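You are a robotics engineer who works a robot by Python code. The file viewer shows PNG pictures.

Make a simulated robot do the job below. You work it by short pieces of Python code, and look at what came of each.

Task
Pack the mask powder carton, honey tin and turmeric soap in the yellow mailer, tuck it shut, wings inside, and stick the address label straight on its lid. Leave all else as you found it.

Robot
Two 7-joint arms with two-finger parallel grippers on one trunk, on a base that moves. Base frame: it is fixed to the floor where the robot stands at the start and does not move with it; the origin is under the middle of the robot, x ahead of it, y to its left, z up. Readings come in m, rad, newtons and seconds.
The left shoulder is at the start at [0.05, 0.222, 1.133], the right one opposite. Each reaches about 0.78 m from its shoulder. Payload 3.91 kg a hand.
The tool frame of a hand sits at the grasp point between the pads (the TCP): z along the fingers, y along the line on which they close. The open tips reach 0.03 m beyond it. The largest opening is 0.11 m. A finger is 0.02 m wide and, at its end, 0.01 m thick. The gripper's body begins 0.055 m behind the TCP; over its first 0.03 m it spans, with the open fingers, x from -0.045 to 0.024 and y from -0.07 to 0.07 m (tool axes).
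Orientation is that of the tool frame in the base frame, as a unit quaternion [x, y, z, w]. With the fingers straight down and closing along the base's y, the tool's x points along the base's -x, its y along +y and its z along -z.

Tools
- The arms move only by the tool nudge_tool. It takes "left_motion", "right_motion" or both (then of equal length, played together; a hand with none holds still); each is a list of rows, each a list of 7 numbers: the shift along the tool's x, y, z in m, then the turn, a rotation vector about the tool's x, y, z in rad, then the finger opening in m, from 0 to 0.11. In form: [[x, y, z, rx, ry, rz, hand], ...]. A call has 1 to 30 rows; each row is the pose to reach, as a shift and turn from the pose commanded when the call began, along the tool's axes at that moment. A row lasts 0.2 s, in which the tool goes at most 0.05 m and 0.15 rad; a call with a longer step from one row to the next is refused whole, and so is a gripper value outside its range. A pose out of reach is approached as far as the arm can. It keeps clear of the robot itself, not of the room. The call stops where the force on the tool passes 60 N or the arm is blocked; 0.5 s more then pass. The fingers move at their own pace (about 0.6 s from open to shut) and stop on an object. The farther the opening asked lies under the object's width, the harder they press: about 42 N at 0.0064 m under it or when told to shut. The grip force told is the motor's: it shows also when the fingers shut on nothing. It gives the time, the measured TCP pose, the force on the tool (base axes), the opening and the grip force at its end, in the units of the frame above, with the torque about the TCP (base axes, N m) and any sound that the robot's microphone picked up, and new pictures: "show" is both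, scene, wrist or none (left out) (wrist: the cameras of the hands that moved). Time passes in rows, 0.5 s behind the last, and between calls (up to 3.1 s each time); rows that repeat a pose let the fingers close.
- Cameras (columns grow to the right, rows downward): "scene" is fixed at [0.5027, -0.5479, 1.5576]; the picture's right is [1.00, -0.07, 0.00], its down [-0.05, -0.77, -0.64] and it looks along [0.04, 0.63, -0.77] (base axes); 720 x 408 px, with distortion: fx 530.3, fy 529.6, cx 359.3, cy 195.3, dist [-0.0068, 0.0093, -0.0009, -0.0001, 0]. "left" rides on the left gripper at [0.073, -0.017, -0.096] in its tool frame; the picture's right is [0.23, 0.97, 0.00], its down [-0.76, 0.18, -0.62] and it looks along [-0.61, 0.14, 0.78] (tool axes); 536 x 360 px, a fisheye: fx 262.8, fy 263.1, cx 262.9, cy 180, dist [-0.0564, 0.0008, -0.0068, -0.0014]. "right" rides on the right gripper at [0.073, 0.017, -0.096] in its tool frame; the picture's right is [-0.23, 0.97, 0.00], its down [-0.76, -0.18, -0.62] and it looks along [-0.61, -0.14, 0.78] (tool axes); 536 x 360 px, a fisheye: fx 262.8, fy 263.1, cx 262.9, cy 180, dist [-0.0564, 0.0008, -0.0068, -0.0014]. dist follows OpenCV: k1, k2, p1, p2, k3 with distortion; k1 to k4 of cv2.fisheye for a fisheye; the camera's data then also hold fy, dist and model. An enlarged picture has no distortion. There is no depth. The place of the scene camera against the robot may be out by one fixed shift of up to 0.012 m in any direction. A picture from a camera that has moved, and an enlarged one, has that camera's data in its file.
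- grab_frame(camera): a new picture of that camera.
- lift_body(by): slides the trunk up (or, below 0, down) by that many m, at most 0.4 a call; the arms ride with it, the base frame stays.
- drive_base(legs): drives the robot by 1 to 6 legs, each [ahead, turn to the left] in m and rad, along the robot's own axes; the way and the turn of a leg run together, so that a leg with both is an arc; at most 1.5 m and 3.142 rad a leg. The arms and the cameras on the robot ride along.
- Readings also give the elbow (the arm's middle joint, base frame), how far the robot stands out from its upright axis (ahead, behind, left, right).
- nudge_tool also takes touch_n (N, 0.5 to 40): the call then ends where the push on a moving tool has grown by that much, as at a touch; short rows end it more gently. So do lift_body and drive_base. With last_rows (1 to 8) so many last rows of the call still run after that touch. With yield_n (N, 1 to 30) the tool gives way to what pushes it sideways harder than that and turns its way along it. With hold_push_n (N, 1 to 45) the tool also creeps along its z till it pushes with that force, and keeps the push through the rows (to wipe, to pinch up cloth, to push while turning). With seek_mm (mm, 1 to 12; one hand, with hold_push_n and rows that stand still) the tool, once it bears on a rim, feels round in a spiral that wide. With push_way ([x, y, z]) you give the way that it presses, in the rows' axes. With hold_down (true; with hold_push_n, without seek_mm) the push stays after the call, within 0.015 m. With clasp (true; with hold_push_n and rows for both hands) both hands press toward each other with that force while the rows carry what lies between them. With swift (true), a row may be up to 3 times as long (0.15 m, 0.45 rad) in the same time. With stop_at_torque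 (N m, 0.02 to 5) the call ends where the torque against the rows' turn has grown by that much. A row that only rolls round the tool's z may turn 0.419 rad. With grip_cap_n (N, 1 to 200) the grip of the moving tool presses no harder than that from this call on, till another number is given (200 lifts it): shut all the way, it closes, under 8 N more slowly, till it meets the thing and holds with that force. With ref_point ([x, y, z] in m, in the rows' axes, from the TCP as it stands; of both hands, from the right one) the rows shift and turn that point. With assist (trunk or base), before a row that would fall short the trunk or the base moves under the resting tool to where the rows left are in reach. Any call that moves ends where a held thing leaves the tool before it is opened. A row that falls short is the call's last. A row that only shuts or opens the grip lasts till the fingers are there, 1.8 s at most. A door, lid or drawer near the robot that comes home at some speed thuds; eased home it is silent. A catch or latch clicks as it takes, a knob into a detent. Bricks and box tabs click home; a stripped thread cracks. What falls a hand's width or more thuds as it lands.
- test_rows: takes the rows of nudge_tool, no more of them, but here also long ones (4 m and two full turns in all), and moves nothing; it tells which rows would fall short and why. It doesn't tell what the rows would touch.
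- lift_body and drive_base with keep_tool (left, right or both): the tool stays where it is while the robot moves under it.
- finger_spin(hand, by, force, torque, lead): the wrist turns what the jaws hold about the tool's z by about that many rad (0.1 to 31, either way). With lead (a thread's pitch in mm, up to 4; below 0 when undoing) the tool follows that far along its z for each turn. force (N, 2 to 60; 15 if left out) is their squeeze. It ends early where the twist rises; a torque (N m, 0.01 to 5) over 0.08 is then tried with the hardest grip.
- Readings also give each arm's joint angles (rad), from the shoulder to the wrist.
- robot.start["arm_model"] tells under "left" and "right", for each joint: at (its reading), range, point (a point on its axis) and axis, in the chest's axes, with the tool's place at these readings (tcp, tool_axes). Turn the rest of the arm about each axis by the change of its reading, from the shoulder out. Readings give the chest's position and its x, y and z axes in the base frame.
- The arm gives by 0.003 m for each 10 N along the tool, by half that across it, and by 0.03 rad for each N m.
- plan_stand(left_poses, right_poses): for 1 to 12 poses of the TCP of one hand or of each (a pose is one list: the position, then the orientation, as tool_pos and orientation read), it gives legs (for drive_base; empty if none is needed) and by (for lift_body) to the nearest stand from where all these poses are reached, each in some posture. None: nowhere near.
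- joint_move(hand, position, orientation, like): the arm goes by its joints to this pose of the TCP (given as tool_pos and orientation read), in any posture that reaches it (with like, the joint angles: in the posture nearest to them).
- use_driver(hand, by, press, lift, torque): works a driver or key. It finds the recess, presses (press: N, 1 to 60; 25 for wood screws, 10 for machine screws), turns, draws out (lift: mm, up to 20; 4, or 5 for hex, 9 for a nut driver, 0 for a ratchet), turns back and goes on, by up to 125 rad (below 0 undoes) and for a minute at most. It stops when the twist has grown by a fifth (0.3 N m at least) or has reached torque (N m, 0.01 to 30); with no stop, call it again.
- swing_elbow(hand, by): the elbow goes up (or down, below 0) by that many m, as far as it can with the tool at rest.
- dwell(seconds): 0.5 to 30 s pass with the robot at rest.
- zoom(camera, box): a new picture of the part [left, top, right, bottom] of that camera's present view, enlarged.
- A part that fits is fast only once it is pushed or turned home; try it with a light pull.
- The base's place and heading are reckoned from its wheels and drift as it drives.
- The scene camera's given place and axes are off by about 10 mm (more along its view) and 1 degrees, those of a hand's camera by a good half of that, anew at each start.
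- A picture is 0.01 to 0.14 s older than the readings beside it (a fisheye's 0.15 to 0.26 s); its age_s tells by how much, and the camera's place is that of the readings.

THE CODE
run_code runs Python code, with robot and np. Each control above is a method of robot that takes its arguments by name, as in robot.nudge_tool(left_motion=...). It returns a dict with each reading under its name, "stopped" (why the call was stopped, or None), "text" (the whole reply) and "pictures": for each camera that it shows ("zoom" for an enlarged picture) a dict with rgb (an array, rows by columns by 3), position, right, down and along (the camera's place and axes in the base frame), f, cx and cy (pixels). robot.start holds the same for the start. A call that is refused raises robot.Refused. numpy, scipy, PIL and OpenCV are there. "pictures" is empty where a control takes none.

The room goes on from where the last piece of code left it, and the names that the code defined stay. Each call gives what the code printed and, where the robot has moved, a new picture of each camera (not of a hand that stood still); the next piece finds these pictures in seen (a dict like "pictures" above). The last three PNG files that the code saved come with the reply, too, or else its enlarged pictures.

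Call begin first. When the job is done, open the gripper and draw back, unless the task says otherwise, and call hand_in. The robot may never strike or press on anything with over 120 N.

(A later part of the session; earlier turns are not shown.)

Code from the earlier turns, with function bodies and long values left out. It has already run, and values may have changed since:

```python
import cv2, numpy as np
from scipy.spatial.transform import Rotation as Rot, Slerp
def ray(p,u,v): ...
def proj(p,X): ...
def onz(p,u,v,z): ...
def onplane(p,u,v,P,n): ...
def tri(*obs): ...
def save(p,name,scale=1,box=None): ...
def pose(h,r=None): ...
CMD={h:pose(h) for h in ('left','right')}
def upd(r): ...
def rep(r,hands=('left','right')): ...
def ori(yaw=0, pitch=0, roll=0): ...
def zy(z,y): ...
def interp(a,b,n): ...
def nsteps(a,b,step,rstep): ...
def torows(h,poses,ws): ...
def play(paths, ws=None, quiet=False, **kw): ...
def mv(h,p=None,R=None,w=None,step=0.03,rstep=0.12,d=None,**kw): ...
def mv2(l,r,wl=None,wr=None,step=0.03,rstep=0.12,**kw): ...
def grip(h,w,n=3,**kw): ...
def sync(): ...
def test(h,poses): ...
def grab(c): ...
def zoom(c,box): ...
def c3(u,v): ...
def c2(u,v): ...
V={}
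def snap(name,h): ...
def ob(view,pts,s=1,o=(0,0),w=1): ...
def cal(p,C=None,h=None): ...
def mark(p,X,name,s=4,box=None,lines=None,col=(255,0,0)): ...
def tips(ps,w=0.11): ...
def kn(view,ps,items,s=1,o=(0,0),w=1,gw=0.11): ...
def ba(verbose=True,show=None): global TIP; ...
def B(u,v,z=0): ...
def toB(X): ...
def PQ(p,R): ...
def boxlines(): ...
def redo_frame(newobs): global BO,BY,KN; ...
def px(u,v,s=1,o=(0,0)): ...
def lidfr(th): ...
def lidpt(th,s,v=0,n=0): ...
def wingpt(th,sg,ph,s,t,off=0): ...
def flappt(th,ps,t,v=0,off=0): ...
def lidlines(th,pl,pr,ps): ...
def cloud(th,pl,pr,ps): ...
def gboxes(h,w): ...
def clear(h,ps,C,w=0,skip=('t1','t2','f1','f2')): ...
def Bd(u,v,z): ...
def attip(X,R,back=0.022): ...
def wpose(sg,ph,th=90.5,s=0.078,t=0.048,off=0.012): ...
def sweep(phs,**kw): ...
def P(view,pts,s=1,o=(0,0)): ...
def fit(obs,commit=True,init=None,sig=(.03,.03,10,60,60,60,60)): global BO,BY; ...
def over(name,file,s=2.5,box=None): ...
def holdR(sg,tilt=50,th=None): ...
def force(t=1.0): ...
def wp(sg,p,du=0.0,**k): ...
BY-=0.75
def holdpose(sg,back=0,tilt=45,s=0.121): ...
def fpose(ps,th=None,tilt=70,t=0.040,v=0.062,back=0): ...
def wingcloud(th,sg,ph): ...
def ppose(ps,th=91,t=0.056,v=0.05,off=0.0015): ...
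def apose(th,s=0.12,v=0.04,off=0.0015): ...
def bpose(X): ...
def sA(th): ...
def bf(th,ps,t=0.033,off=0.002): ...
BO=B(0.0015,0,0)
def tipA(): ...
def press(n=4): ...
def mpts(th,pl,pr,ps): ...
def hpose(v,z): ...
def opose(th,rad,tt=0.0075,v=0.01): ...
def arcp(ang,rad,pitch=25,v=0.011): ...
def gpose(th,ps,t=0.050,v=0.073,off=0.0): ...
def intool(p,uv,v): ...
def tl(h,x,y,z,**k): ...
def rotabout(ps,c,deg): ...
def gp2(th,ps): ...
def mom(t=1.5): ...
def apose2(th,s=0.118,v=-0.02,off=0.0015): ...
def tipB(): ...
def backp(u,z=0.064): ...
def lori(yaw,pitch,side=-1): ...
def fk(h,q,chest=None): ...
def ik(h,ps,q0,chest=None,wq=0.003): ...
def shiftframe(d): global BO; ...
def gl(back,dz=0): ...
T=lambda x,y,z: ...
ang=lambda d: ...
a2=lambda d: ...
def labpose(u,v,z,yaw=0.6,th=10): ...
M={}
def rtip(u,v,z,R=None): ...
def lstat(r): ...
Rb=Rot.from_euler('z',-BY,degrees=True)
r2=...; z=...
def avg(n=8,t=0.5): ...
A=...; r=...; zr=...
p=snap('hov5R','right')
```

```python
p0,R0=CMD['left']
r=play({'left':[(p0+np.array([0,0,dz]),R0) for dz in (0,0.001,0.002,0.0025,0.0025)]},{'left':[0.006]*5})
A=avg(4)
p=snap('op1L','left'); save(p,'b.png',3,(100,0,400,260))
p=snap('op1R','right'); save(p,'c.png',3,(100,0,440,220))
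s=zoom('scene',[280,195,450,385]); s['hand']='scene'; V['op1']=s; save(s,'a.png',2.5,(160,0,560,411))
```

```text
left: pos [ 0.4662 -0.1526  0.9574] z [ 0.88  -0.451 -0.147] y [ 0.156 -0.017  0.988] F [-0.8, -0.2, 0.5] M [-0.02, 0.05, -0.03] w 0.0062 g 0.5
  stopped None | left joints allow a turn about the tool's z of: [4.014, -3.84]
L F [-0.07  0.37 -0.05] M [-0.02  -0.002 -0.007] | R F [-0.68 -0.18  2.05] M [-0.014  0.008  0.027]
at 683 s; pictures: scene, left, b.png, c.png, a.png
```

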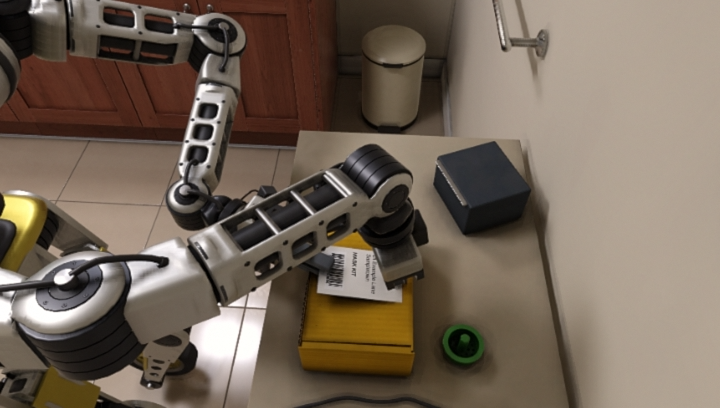

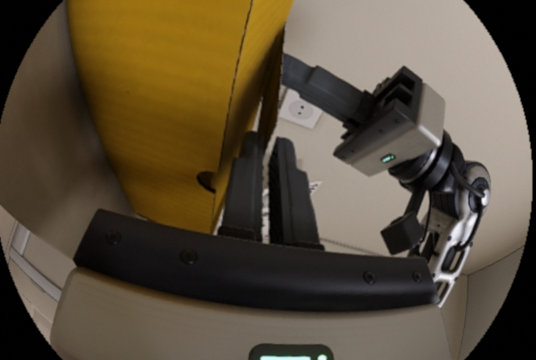

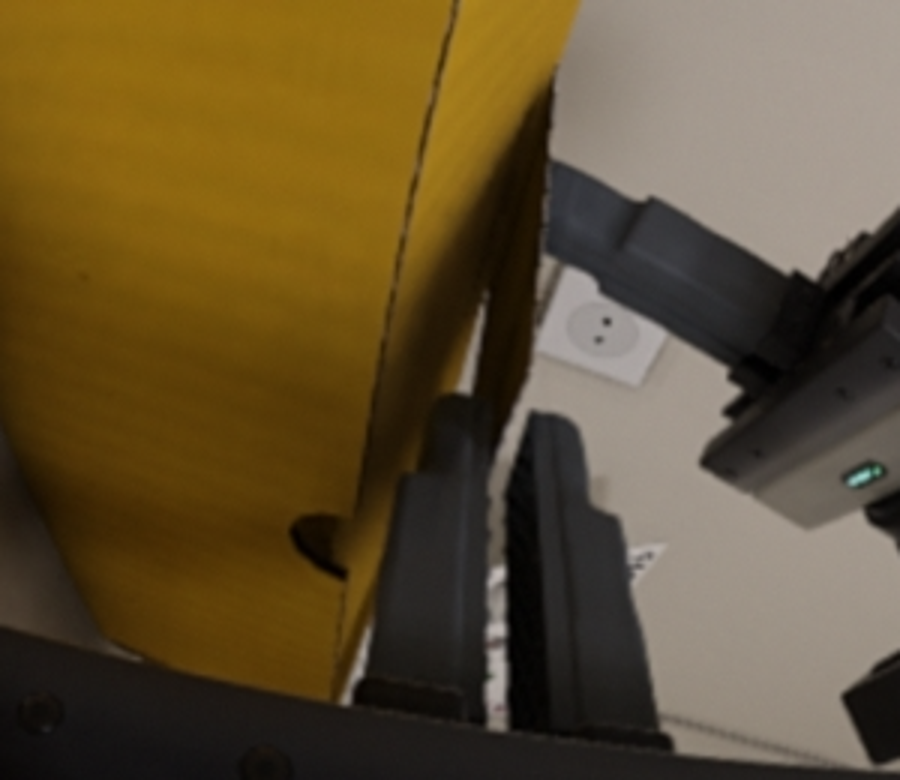

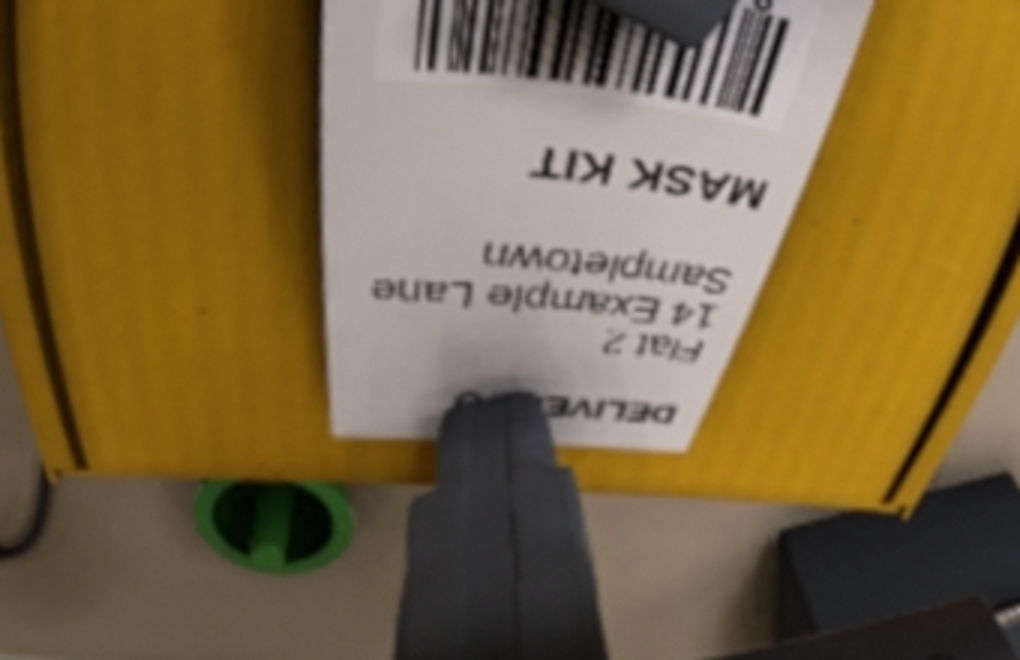

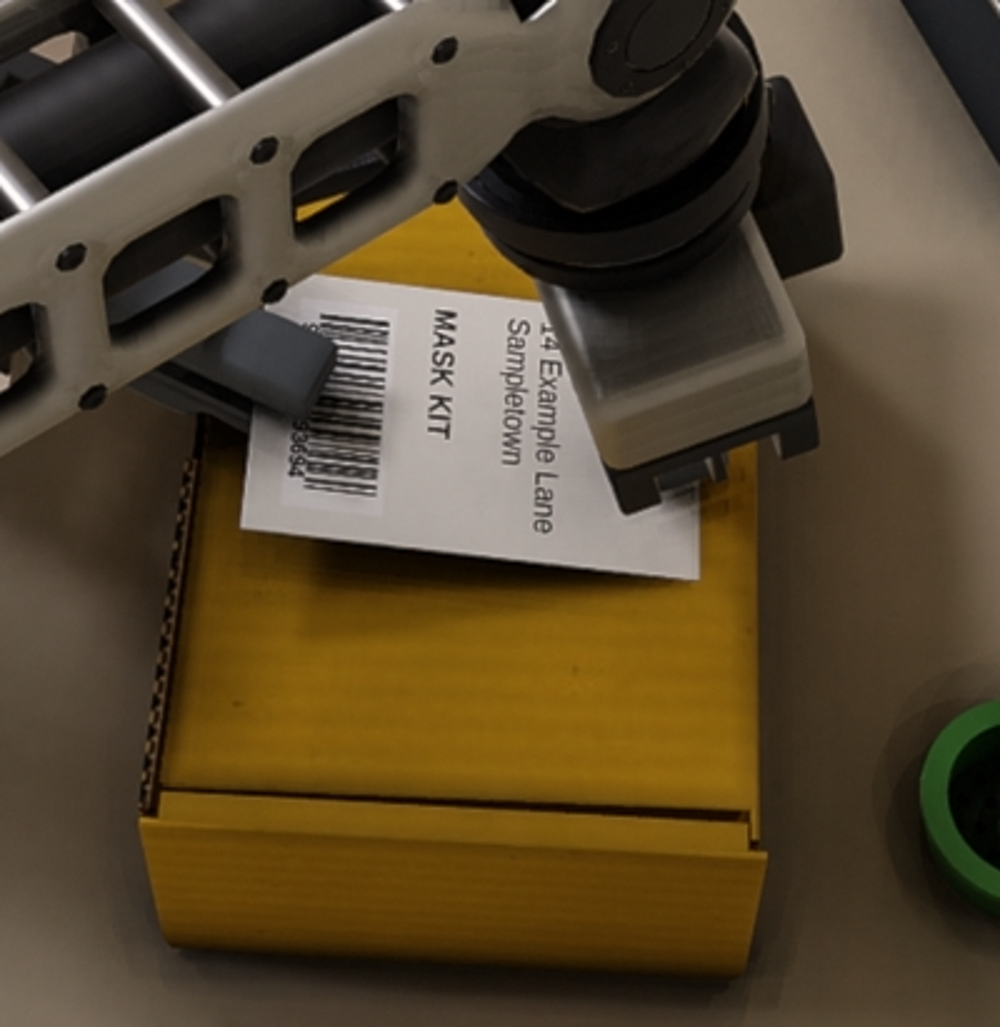

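```python
dW=np.array(Bd(-np.cos(np.radians(8.5)),0,np.sin(np.radians(8.5))))
r=mv('left',d=dW*0.009,step=0.0015,touch_n=3)
A=avg(3)
p=snap('op2L','left'); save(p,'b.png',3,(100,0,400,260))
p=snap('op2R','right'); save(p,'c.png',3,(100,0,440,220))
s=zoom('scene',[280,195,450,385]); s['hand']='scene'; V['op2']=s; save(s,'a.png',2.5,(160,0,560,411))
```

```text
left: pos [ 0.4573 -0.1527  0.9622] z [ 0.88  -0.452 -0.143] y [ 0.153 -0.015  0.988] F [-0.2, 0.6, -1.0] M [0.04, -0.01, -0.03] w 0.0062 g 0.3
  stopped None | left joints allow a turn about the tool's z of: [4.014, -3.84]
L F [-0.3  -0.34 -0.53] M [-0.012  0.015  0.   ] | R F [ 0.34 -0.3   2.43] M [ 0.01   0.004 -0.013]
at 687 s; pictures: scene, left, b.png, c.png, a.png
```

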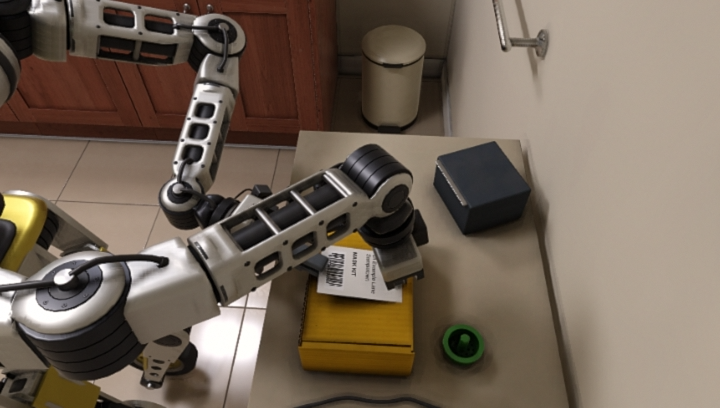

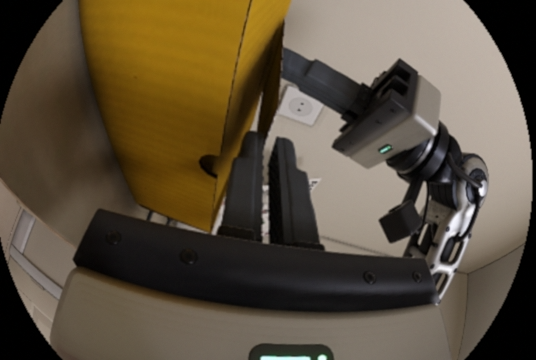

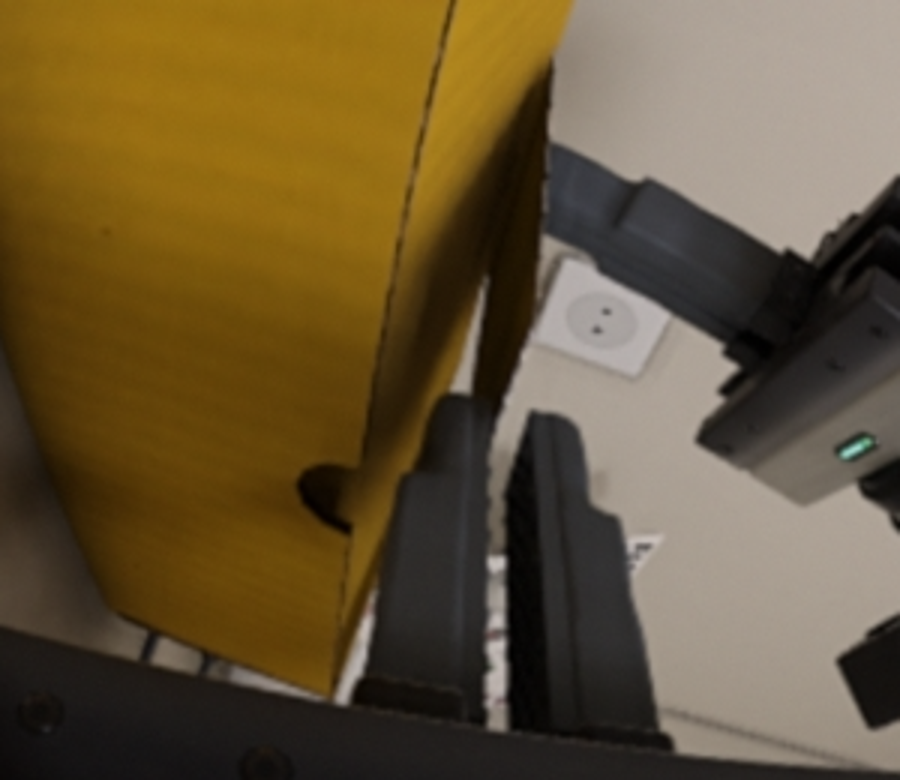

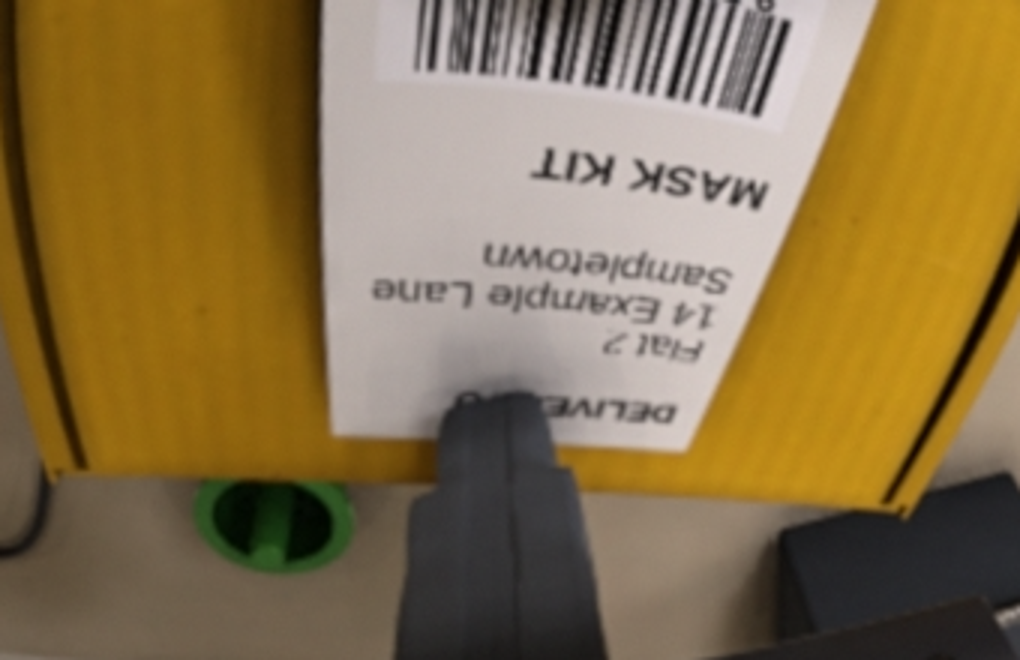

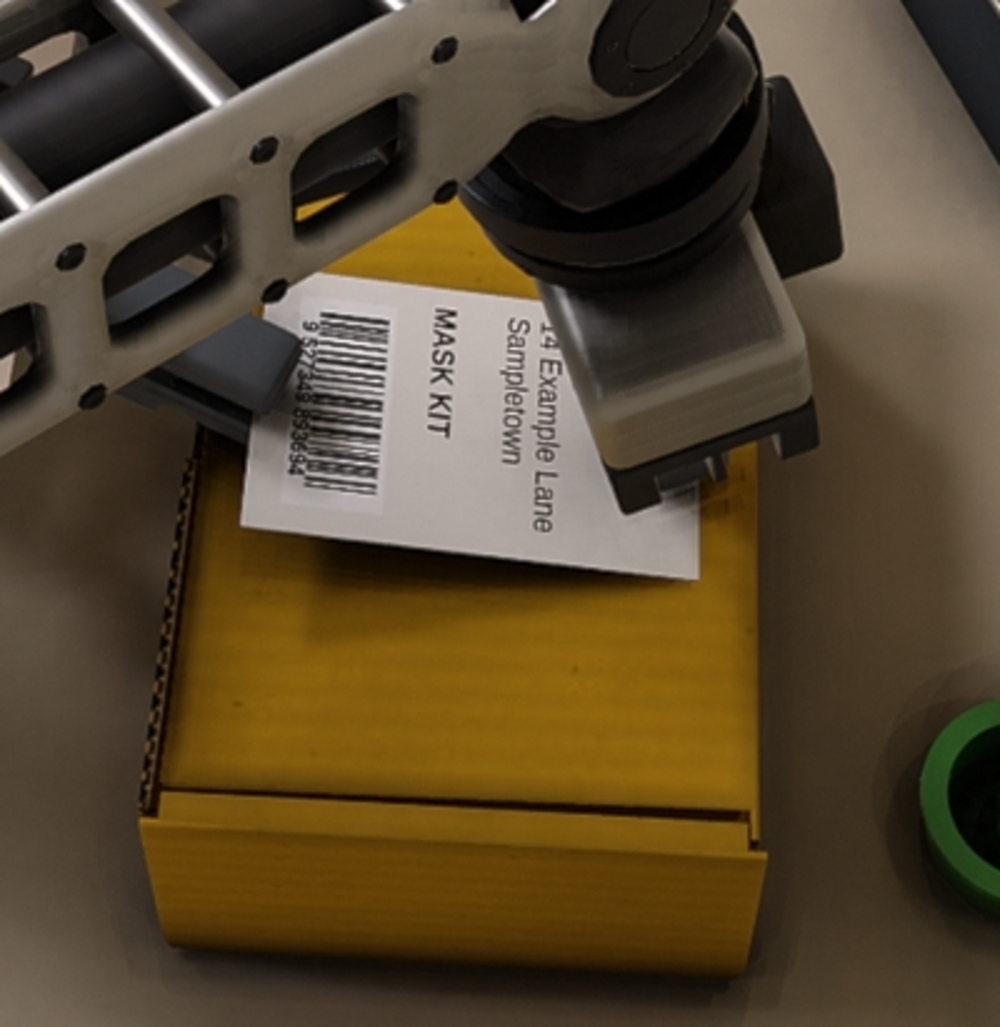

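```python
print(toB(CMD['left'][0]),toB(pose('left')[0]))
r=mv('left',d=np.array(Bd(-0.024,0,-0.002)),step=0.002,touch_n=3)
A=avg(3)
p=snap('op3L','left'); save(p,'b.png',3,(100,0,400,260))
p=snap('op3R','right'); save(p,'c.png',3,(100,0,440,220))
s=zoom('scene',[280,195,450,385]); s['hand']='scene'; V['op3']=s; save(s,'a.png',2.5,(160,0,560,411))
```

```text
[-0.0006  0.0085  0.099 ] [-0.0012  0.009   0.1015]
  left: pos [ 0.4342 -0.1487  0.9586] z [ 0.879 -0.454 -0.145] y [ 0.155 -0.016  0.988] F [-0.3, -0.4, 0.3] M [0.0, -0.02, 0.04] w 0.0062 g 0.1
  stopped None | left joints allow a turn about the tool's z of: [4.014, -3.84]
L F [ 0.4  -0.29  0.07] M [ 0.01   0.001 -0.003] | R F [-0.12 -0.42 -0.43] M [0.043 0.008 0.   ]
at 691 s; pictures: scene, left, b.png, c.png, a.png
```

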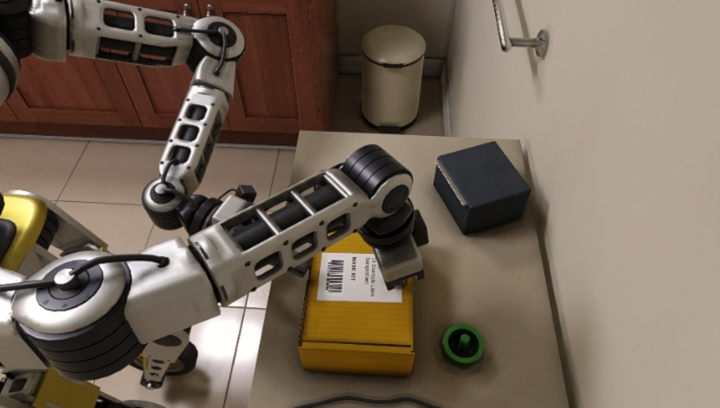

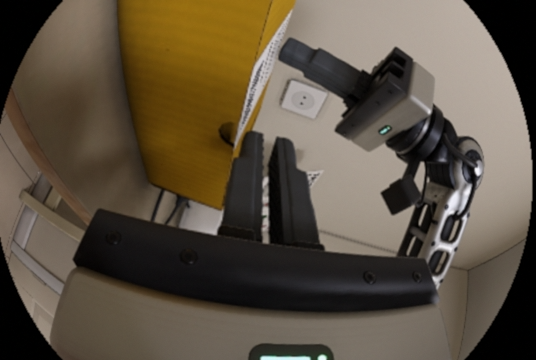

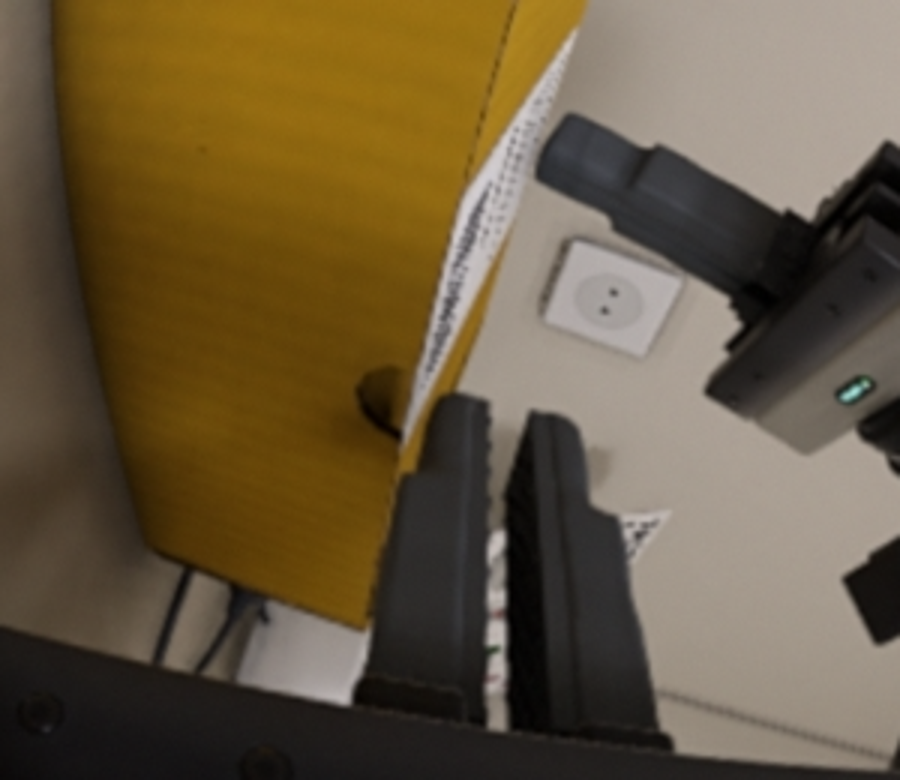

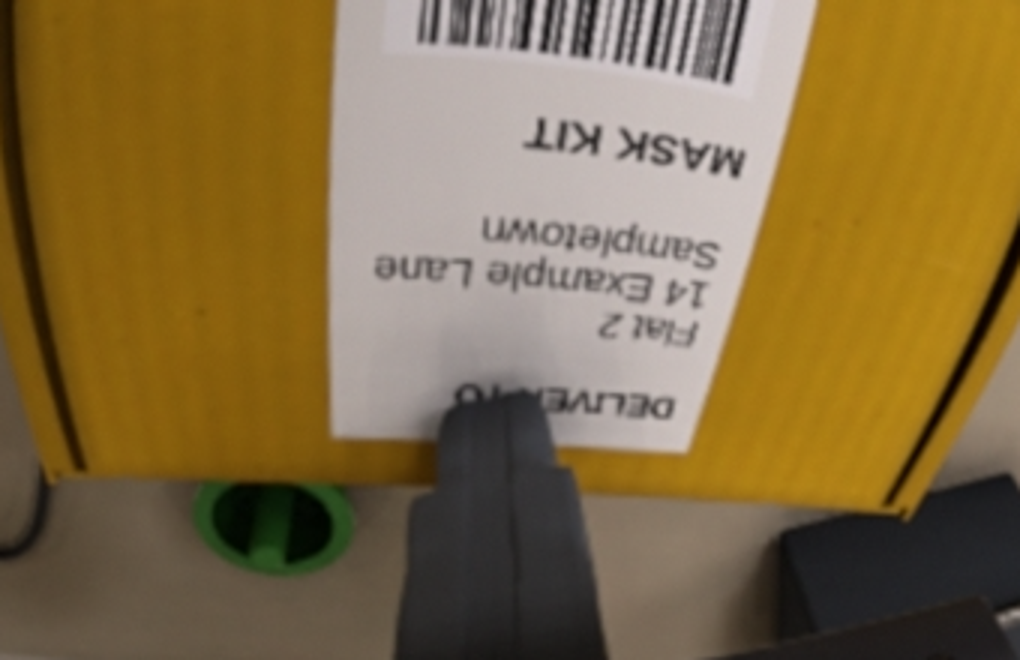

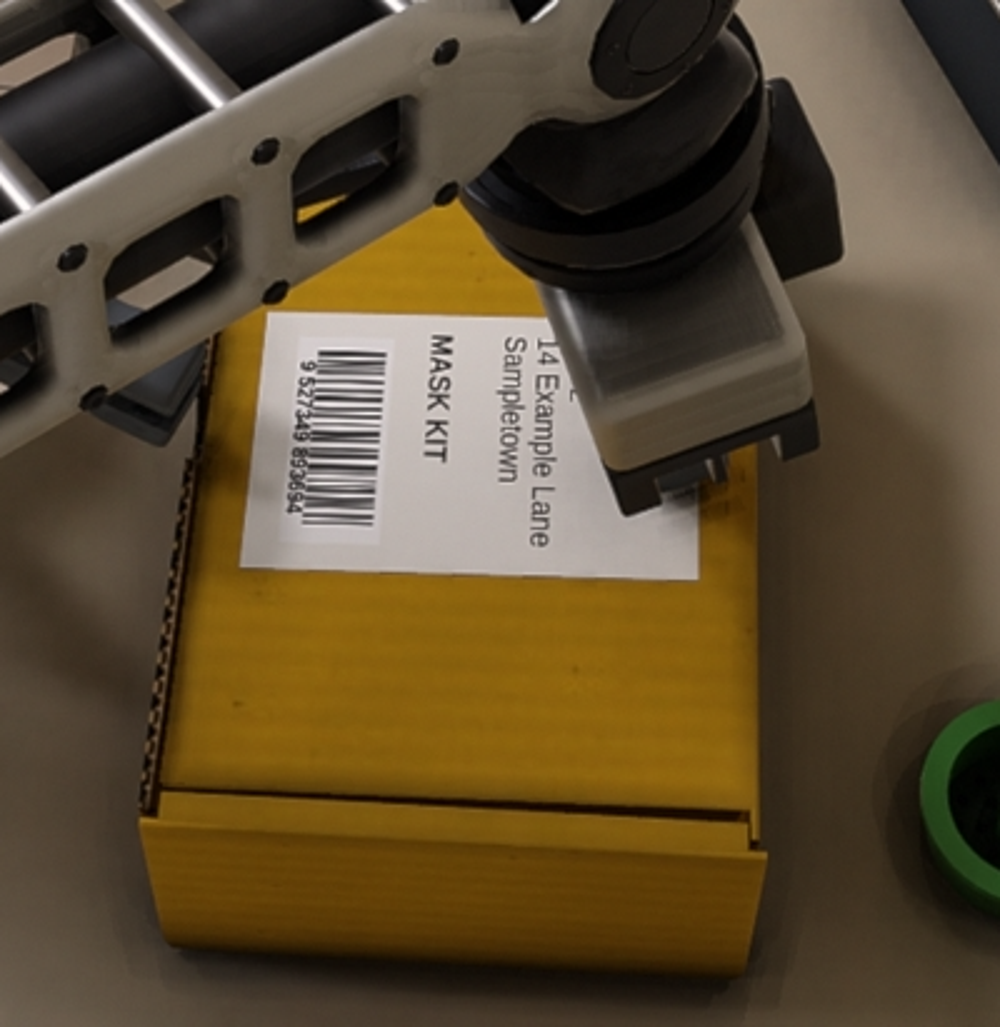

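```python
r=mv('left',d=np.array(Bd(-0.02,0.02,0.015)),step=0.01,quiet=True)
r=mv('left',d=np.array(Bd(0.0,0.11,0.06)),step=0.02)
c=cal(V['op3'])
for k,uv in dict(A=(267,311),B=(240,567),C=(698,580)).items():
    M[k]=toB(onz(c,*px(*uv,2.5,(160,0)),BO[2]+0.076)); print(k,M[k].round(4))
print(ang(M['C']-M['B']),ang(M['A']-M['B'])-90)
pts=[(0.074,0.0),(0.110,0.020),(0.110,-0.020),(0.074,-0.022),(0.040,-0.020),(0.040,0.020),(0.074,0.022)]
RQ=ori(BY+15,8)
test('right',[rtip(u+0.005,v,z,RQ) for u,v in pts for z in (0.09,0.076)])
```

```text
left: pos [ 0.4285 -0.0175  1.0327] z [ 0.88  -0.452 -0.149] y [ 0.158 -0.017  0.987] F [-0.4, 0.2, -0.5] M [0.05, 0.0, 0.05] w 0.0062 g 0.1
  stopped None | left joints allow a turn about the tool's z of: [3.665, -4.712]
A [0.0147 0.0356 0.076 ]
B [ 0.0157 -0.0402  0.076 ]
C [ 0.1292 -0.037   0.076 ]
1.5921790012207502 0.826082380600468
every row is in reach
at 694 s; pictures: scene, left
```

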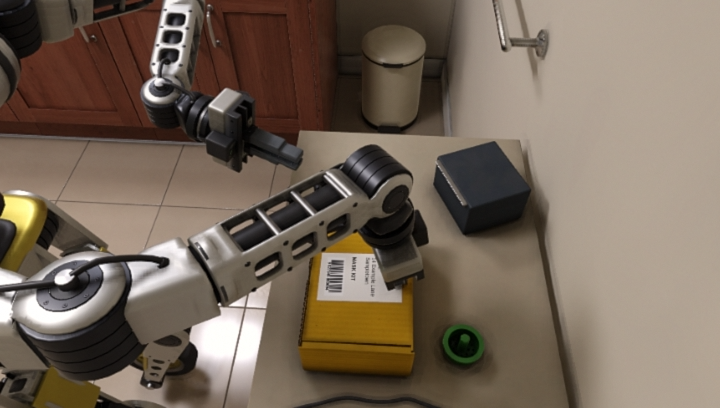

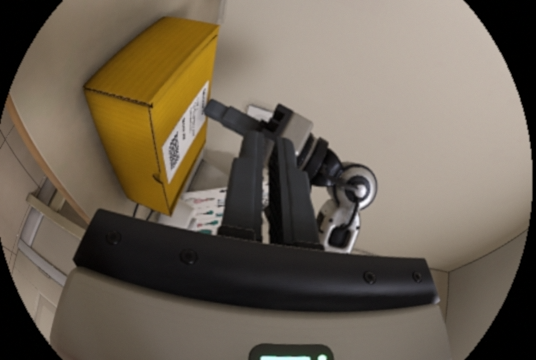

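```python
def press(u,v,Ft=6.0,hold=1.5):
    uu=u+0.005
    mv('right',*rtip(uu,v,0.090,RQ),step=0.012,quiet=True)
    z=0.0815
    r=mv('right',*rtip(uu,v,z,RQ),step=0.002,quiet=True)
    for i in range(9):
        z-=0.001
        r=mv('right',*rtip(uu,v,z,RQ),quiet=True)
        F=Rb.apply(r['right_ft_force'])
        if r['bad'] or F[2]>Ft or np.hypot(F[0],F[1])>3.0: break
    r2=robot.dwell(seconds=hold); upd(r2); P0,R0=pose('right',r2)
    snd=[l for l in (r['text']+'\n'+r2['text']).split('\n') if 'sound' in l.lower() or 'heard' in l.lower()]
    print((u,v),'cmd z',round(z,4),'tip',toB(P0+R0.apply([0,0,0.028])).round(4),'F',Rb.apply(r2['right_ft_force']).round(1),snd)
    mv('right',*rtip(uu,v,0.090,RQ),step=0.003,quiet=True)
mv('right',d=[0,0,0.008],quiet=True)
press(0.073,0.0)
p=snap('pr1R','right'); save(p,'c.png',2)
s=zoom('scene',[280,195,450,385]); s['hand']='scene'; V['pr1']=s; save(s,'a.png',2.5,(160,0,560,411))
p=snap('pr1L','left'); save(p,'b.png',4,(70,0,290,230))
```

```text
(0.073, 0.0) cmd z 0.0755 tip [0.0779 0.0005 0.0778] F [ 0.6 -0.1  7.7] []
at 703 s; pictures: scene, right, c.png, a.png, b.png
```

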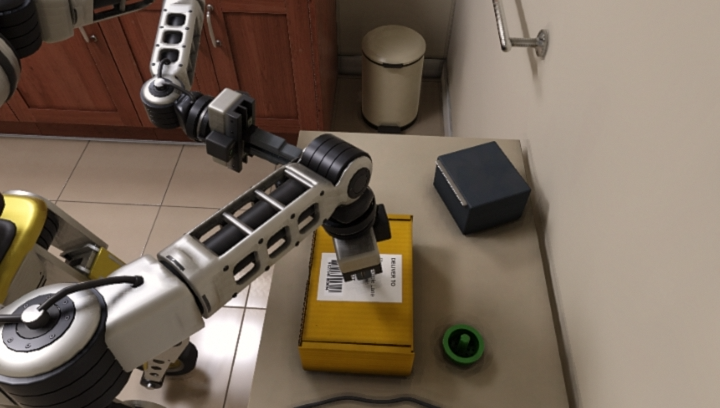

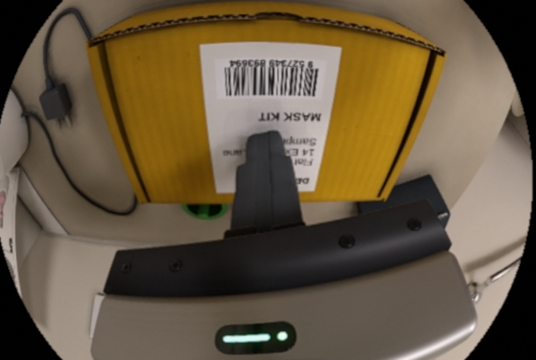

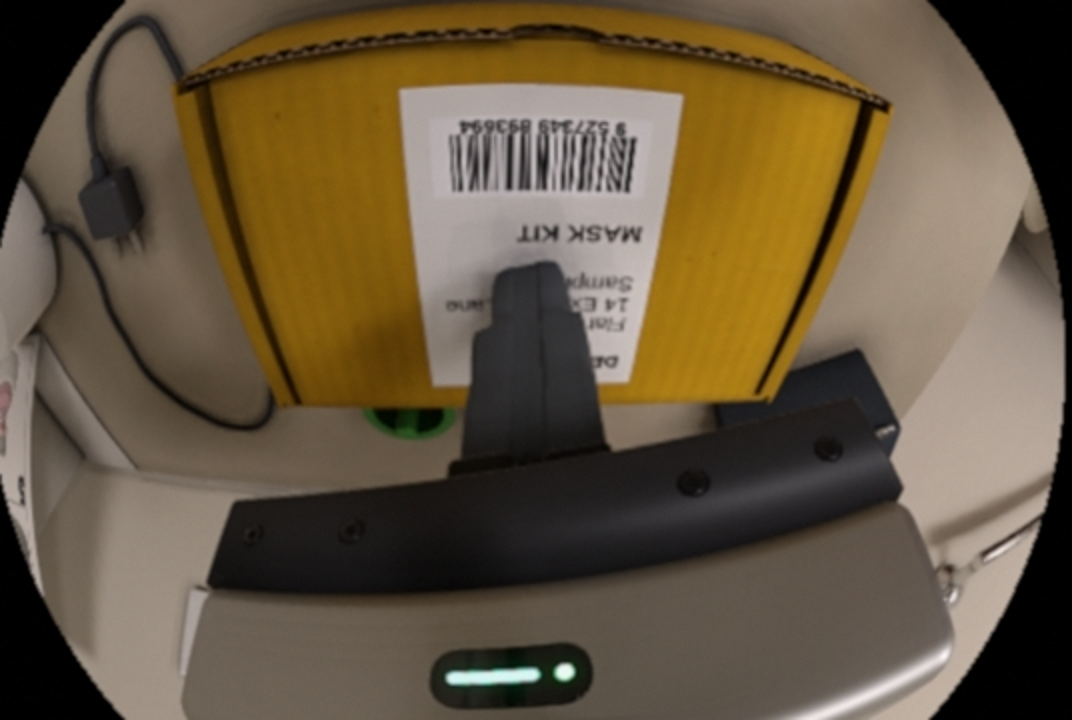

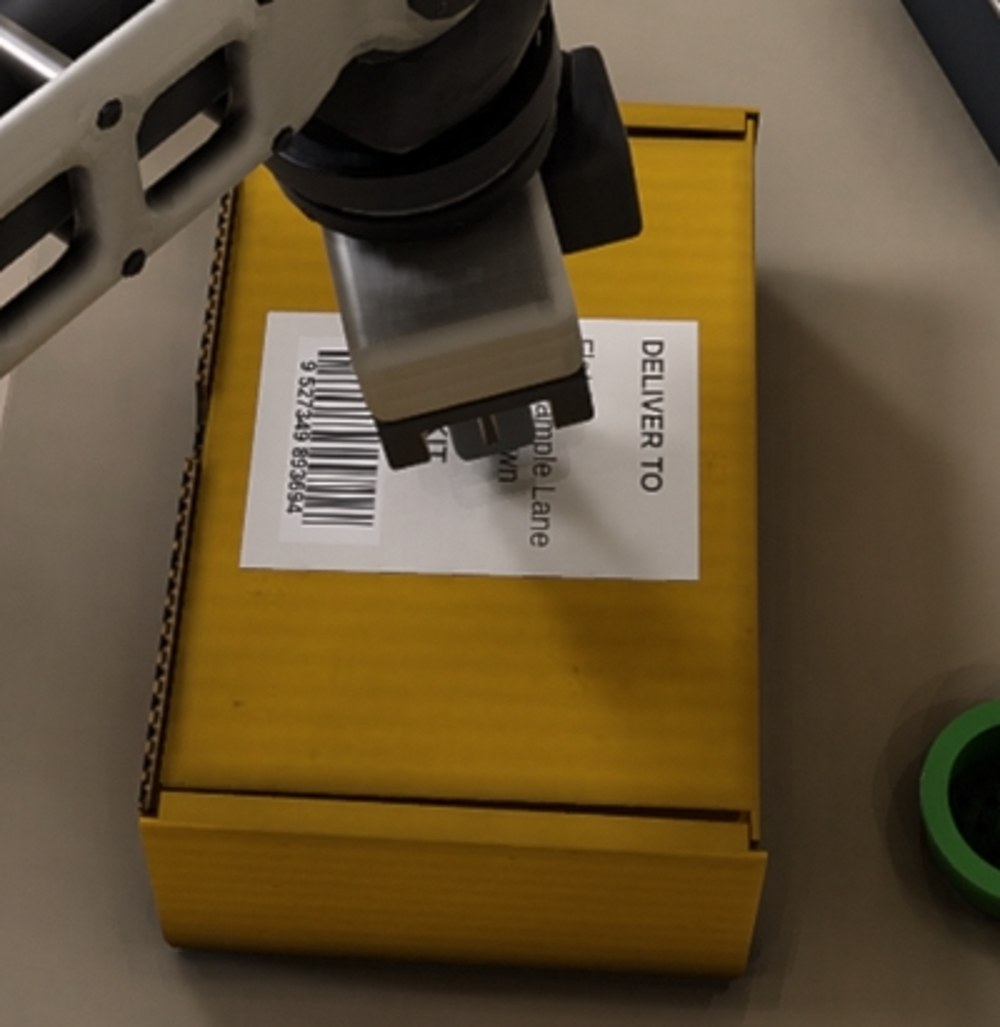

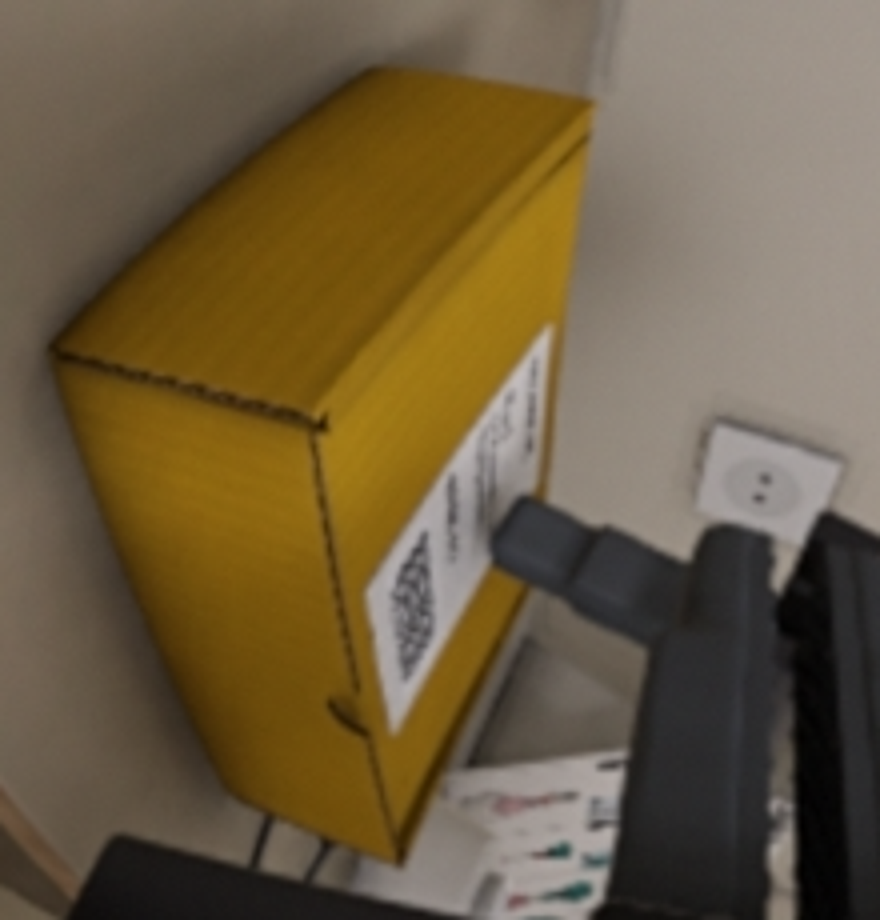

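```python
for (u,v) in [(0.095,0.0),(0.117,0.0),(0.117,0.026),(0.073,0.026),(0.028,0.025),(0.028,-0.001),(0.028,-0.028),(0.073,-0.027),(0.117,-0.026),(0.05,0.0)]:
    press(u,v,Ft=6.0,hold=1.2)
mv('right',d=[0,0,0.03],quiet=True)
p=snap('pr2R','right'); save(p,'c.png',2)
p=snap('pr2L','left'); save(p,'b.png',4,(70,0,290,230))
```

```text
(0.095, 0.0) cmd z 0.0755 tip [0.1018 0.0002 0.0796] F [-0.  -0.5  7.9] []
(0.117, 0.0) cmd z 0.0765 tip [0.1234 0.0009 0.0806] F [-0.2 -0.2  7.8] []
(0.117, 0.026) cmd z 0.0765 tip [0.1234 0.0266 0.0798] F [ 0.4 -0.3  7.8] []
(0.073, 0.026) cmd z 0.0755 tip [0.0798 0.0262 0.0786] F [-3.  -0.4  7.6] []
(0.028, 0.025) cmd z 0.0745 tip [0.0342 0.0249 0.0761] F [-0.2 -1.3  4.8] []
(0.028, -0.001) cmd z 0.0745 tip [ 0.0343 -0.0006  0.0771] F [-0.1 -0.2  5.9] []
(0.028, -0.028) cmd z 0.0735 tip [ 0.0353 -0.0272  0.0767] F [-0.4 -1.2  7.2] []
(0.073, -0.027) cmd z 0.0755 tip [ 0.0807 -0.027   0.0789] F [-0.4 -0.6  7.1] []
(0.117, -0.026) cmd z 0.0765 tip [ 0.124  -0.025   0.0793] F [-2.3 -0.9  7.2] []
(0.05, 0.0) cmd z 0.0745 tip [ 0.0579 -0.0004  0.078 ] F [ 0.4 -0.9  7.2] []
at 779 s; pictures: scene, right, c.png, b.png
```

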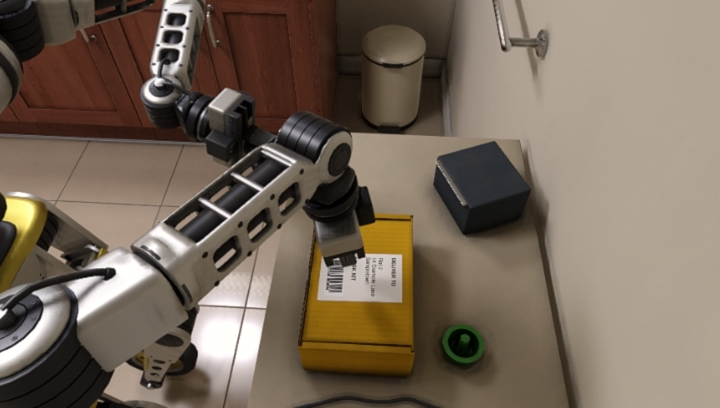

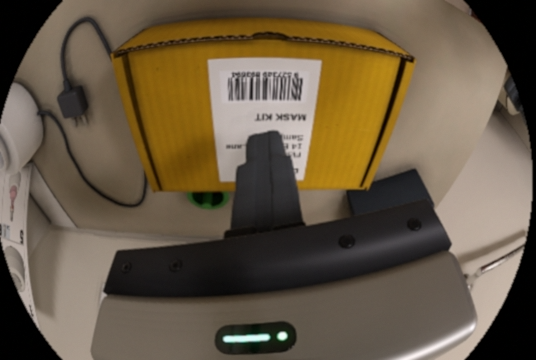

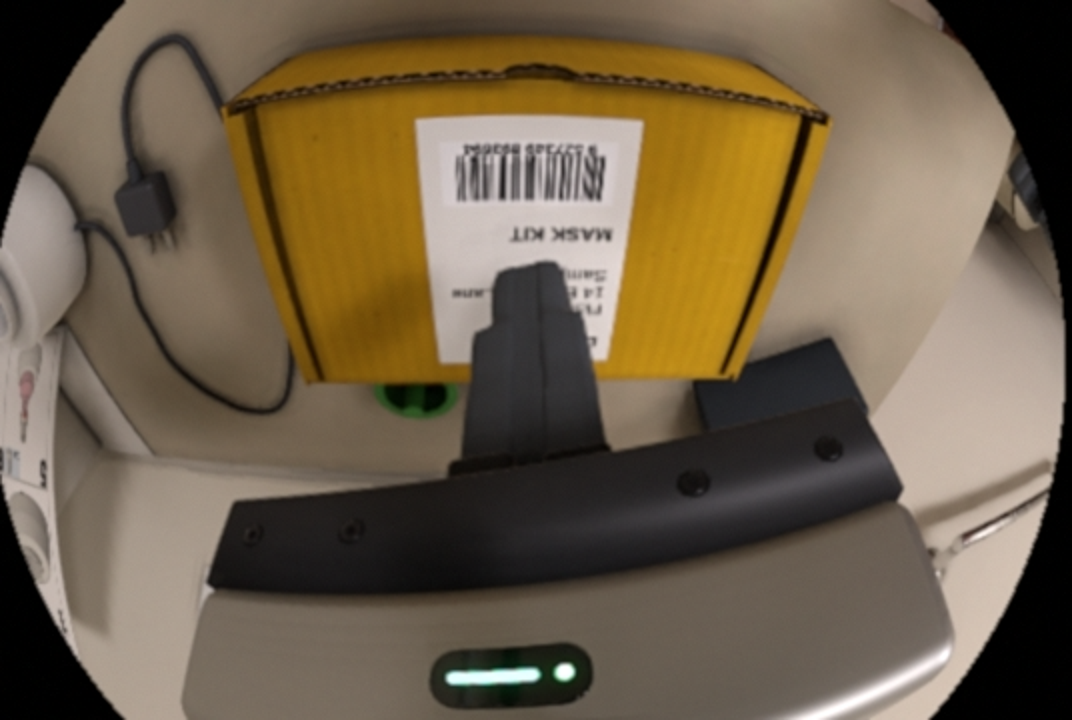

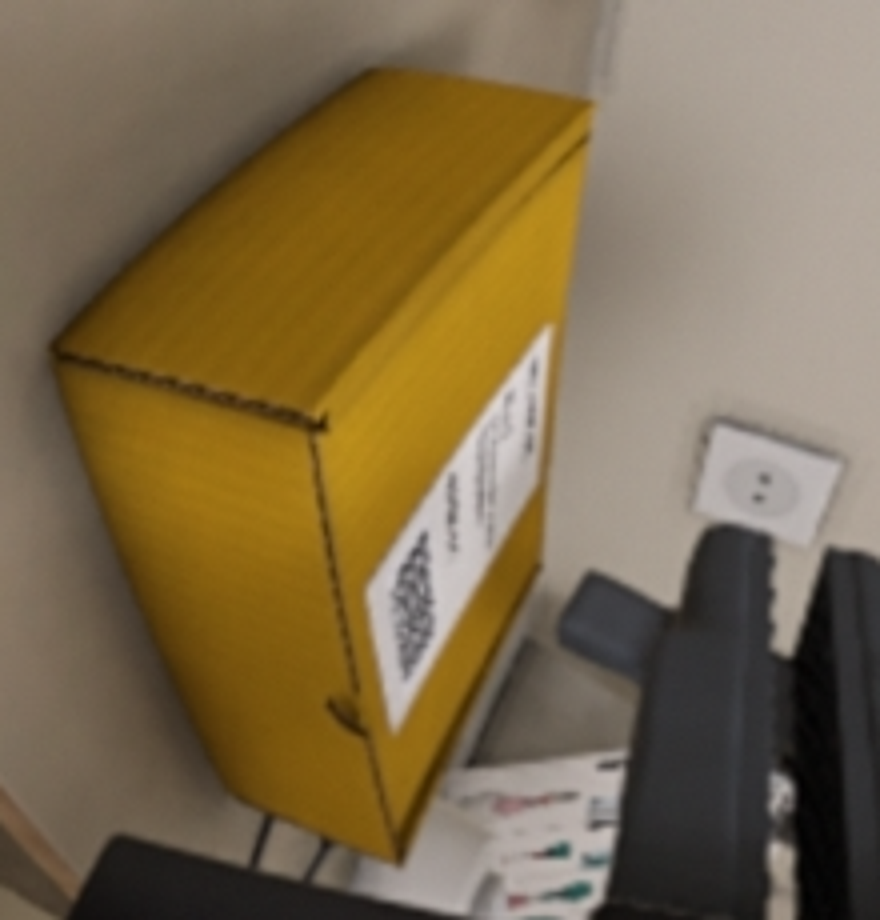

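```python
press(0.073,0.0,Ft=10.0,hold=2.5)
mv('right',*rtip(0.078,0,0.090,RQ),quiet=True)
s=zoom('scene',[280,195,450,385]); s['hand']='scene'; V['rub0']=s
z=0.0815; mv('right',*rtip(0.078,0,z,RQ),step=0.002,quiet=True)
for i in range(8):
    z-=0.0007; mv('right',*rtip(0.078,0,z,RQ),quiet=True); A=avg(2)
    if A[8]>1.5: break
for v in (0.001,0.002,0.003,0.004):
    mv('right',*rtip(0.078,v,z,RQ),quiet=True); P0,R0=pose('right'); print(toB(P0+R0.apply([0,0,0.028])).round(4),end=' '); A=avg(3)
mv('right',*rtip(0.078,0.004,0.090,RQ),step=0.003,quiet=True)
mv('right',*rtip(0.078,0,0.090,RQ),quiet=True)
s=zoom('scene',[280,195,450,385]); s['hand']='scene'; V['rub1']=s
a=V['rub0']['rgb'].astype(float); b=s['rgb'].astype(float)
save(s,'a.png',2.5,(160,0,560,411))
save(np.clip(128+2*(b-a),0,255).astype(np.uint8),'b.png',2.5,(160,0,560,411))
```

```text
(0.073, 0.0) cmd z 0.0765 tip [0.0815 0.0007 0.0791] F [-1.5 -0.9  5.6] []
L F [-0.11 -0.32  0.2 ] M [ 0.007 -0.014 -0.005] | R F [-0.04 -0.11  0.1 ] M [ 0.001 -0.005  0.005]
L F [ 0.17  0.27 -0.05] M [ 0.015 -0.003  0.01 ] | R F [-0.58 -0.22  0.15] M [0.005 0.001 0.015]
L F [-0.11  0.04  0.2 ] M [-0.016  0.008  0.01 ] | R F [0.5  0.87 1.05] M [ 0.015  0.002 -0.02 ]
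L F [ 0.42 -0.1   0.25] M [ 0.006 -0.009 -0.01 ] | R F [1.05 0.93 2.5 ] M [-0.011 -0.037  0.   ]
[0.0824 0.0011 0.0783] L F [ 0.14 -0.35  0.47] M [ 0.028 -0.007  0.007] | R F [ 0.15 -1.49  2.7 ] M [-0.026 -0.01  -0.003]
[0.0814 0.0007 0.0781] L F [-0.55 -0.13  0.6 ] M [-0.007  0.006 -0.023] | R F [ 0.3  -1.14  3.07] M [-0.05  -0.003 -0.003]
[0.0809 0.003  0.0784] L F [ 0.28 -0.1  -0.17] M [ 0.031 -0.01  -0.01 ] | R F [-0.16 -2.07  2.63] M [-0.03   0.023  0.   ]
[0.0805 0.0037 0.0786] L F [-0.03 -0.04 -0.33] M [-0.021  0.008 -0.017] | R F [-0.26 -1.17  2.8 ] M [-0.062  0.013  0.037]
at 804 s; pictures: scene, right, a.png, b.png
```

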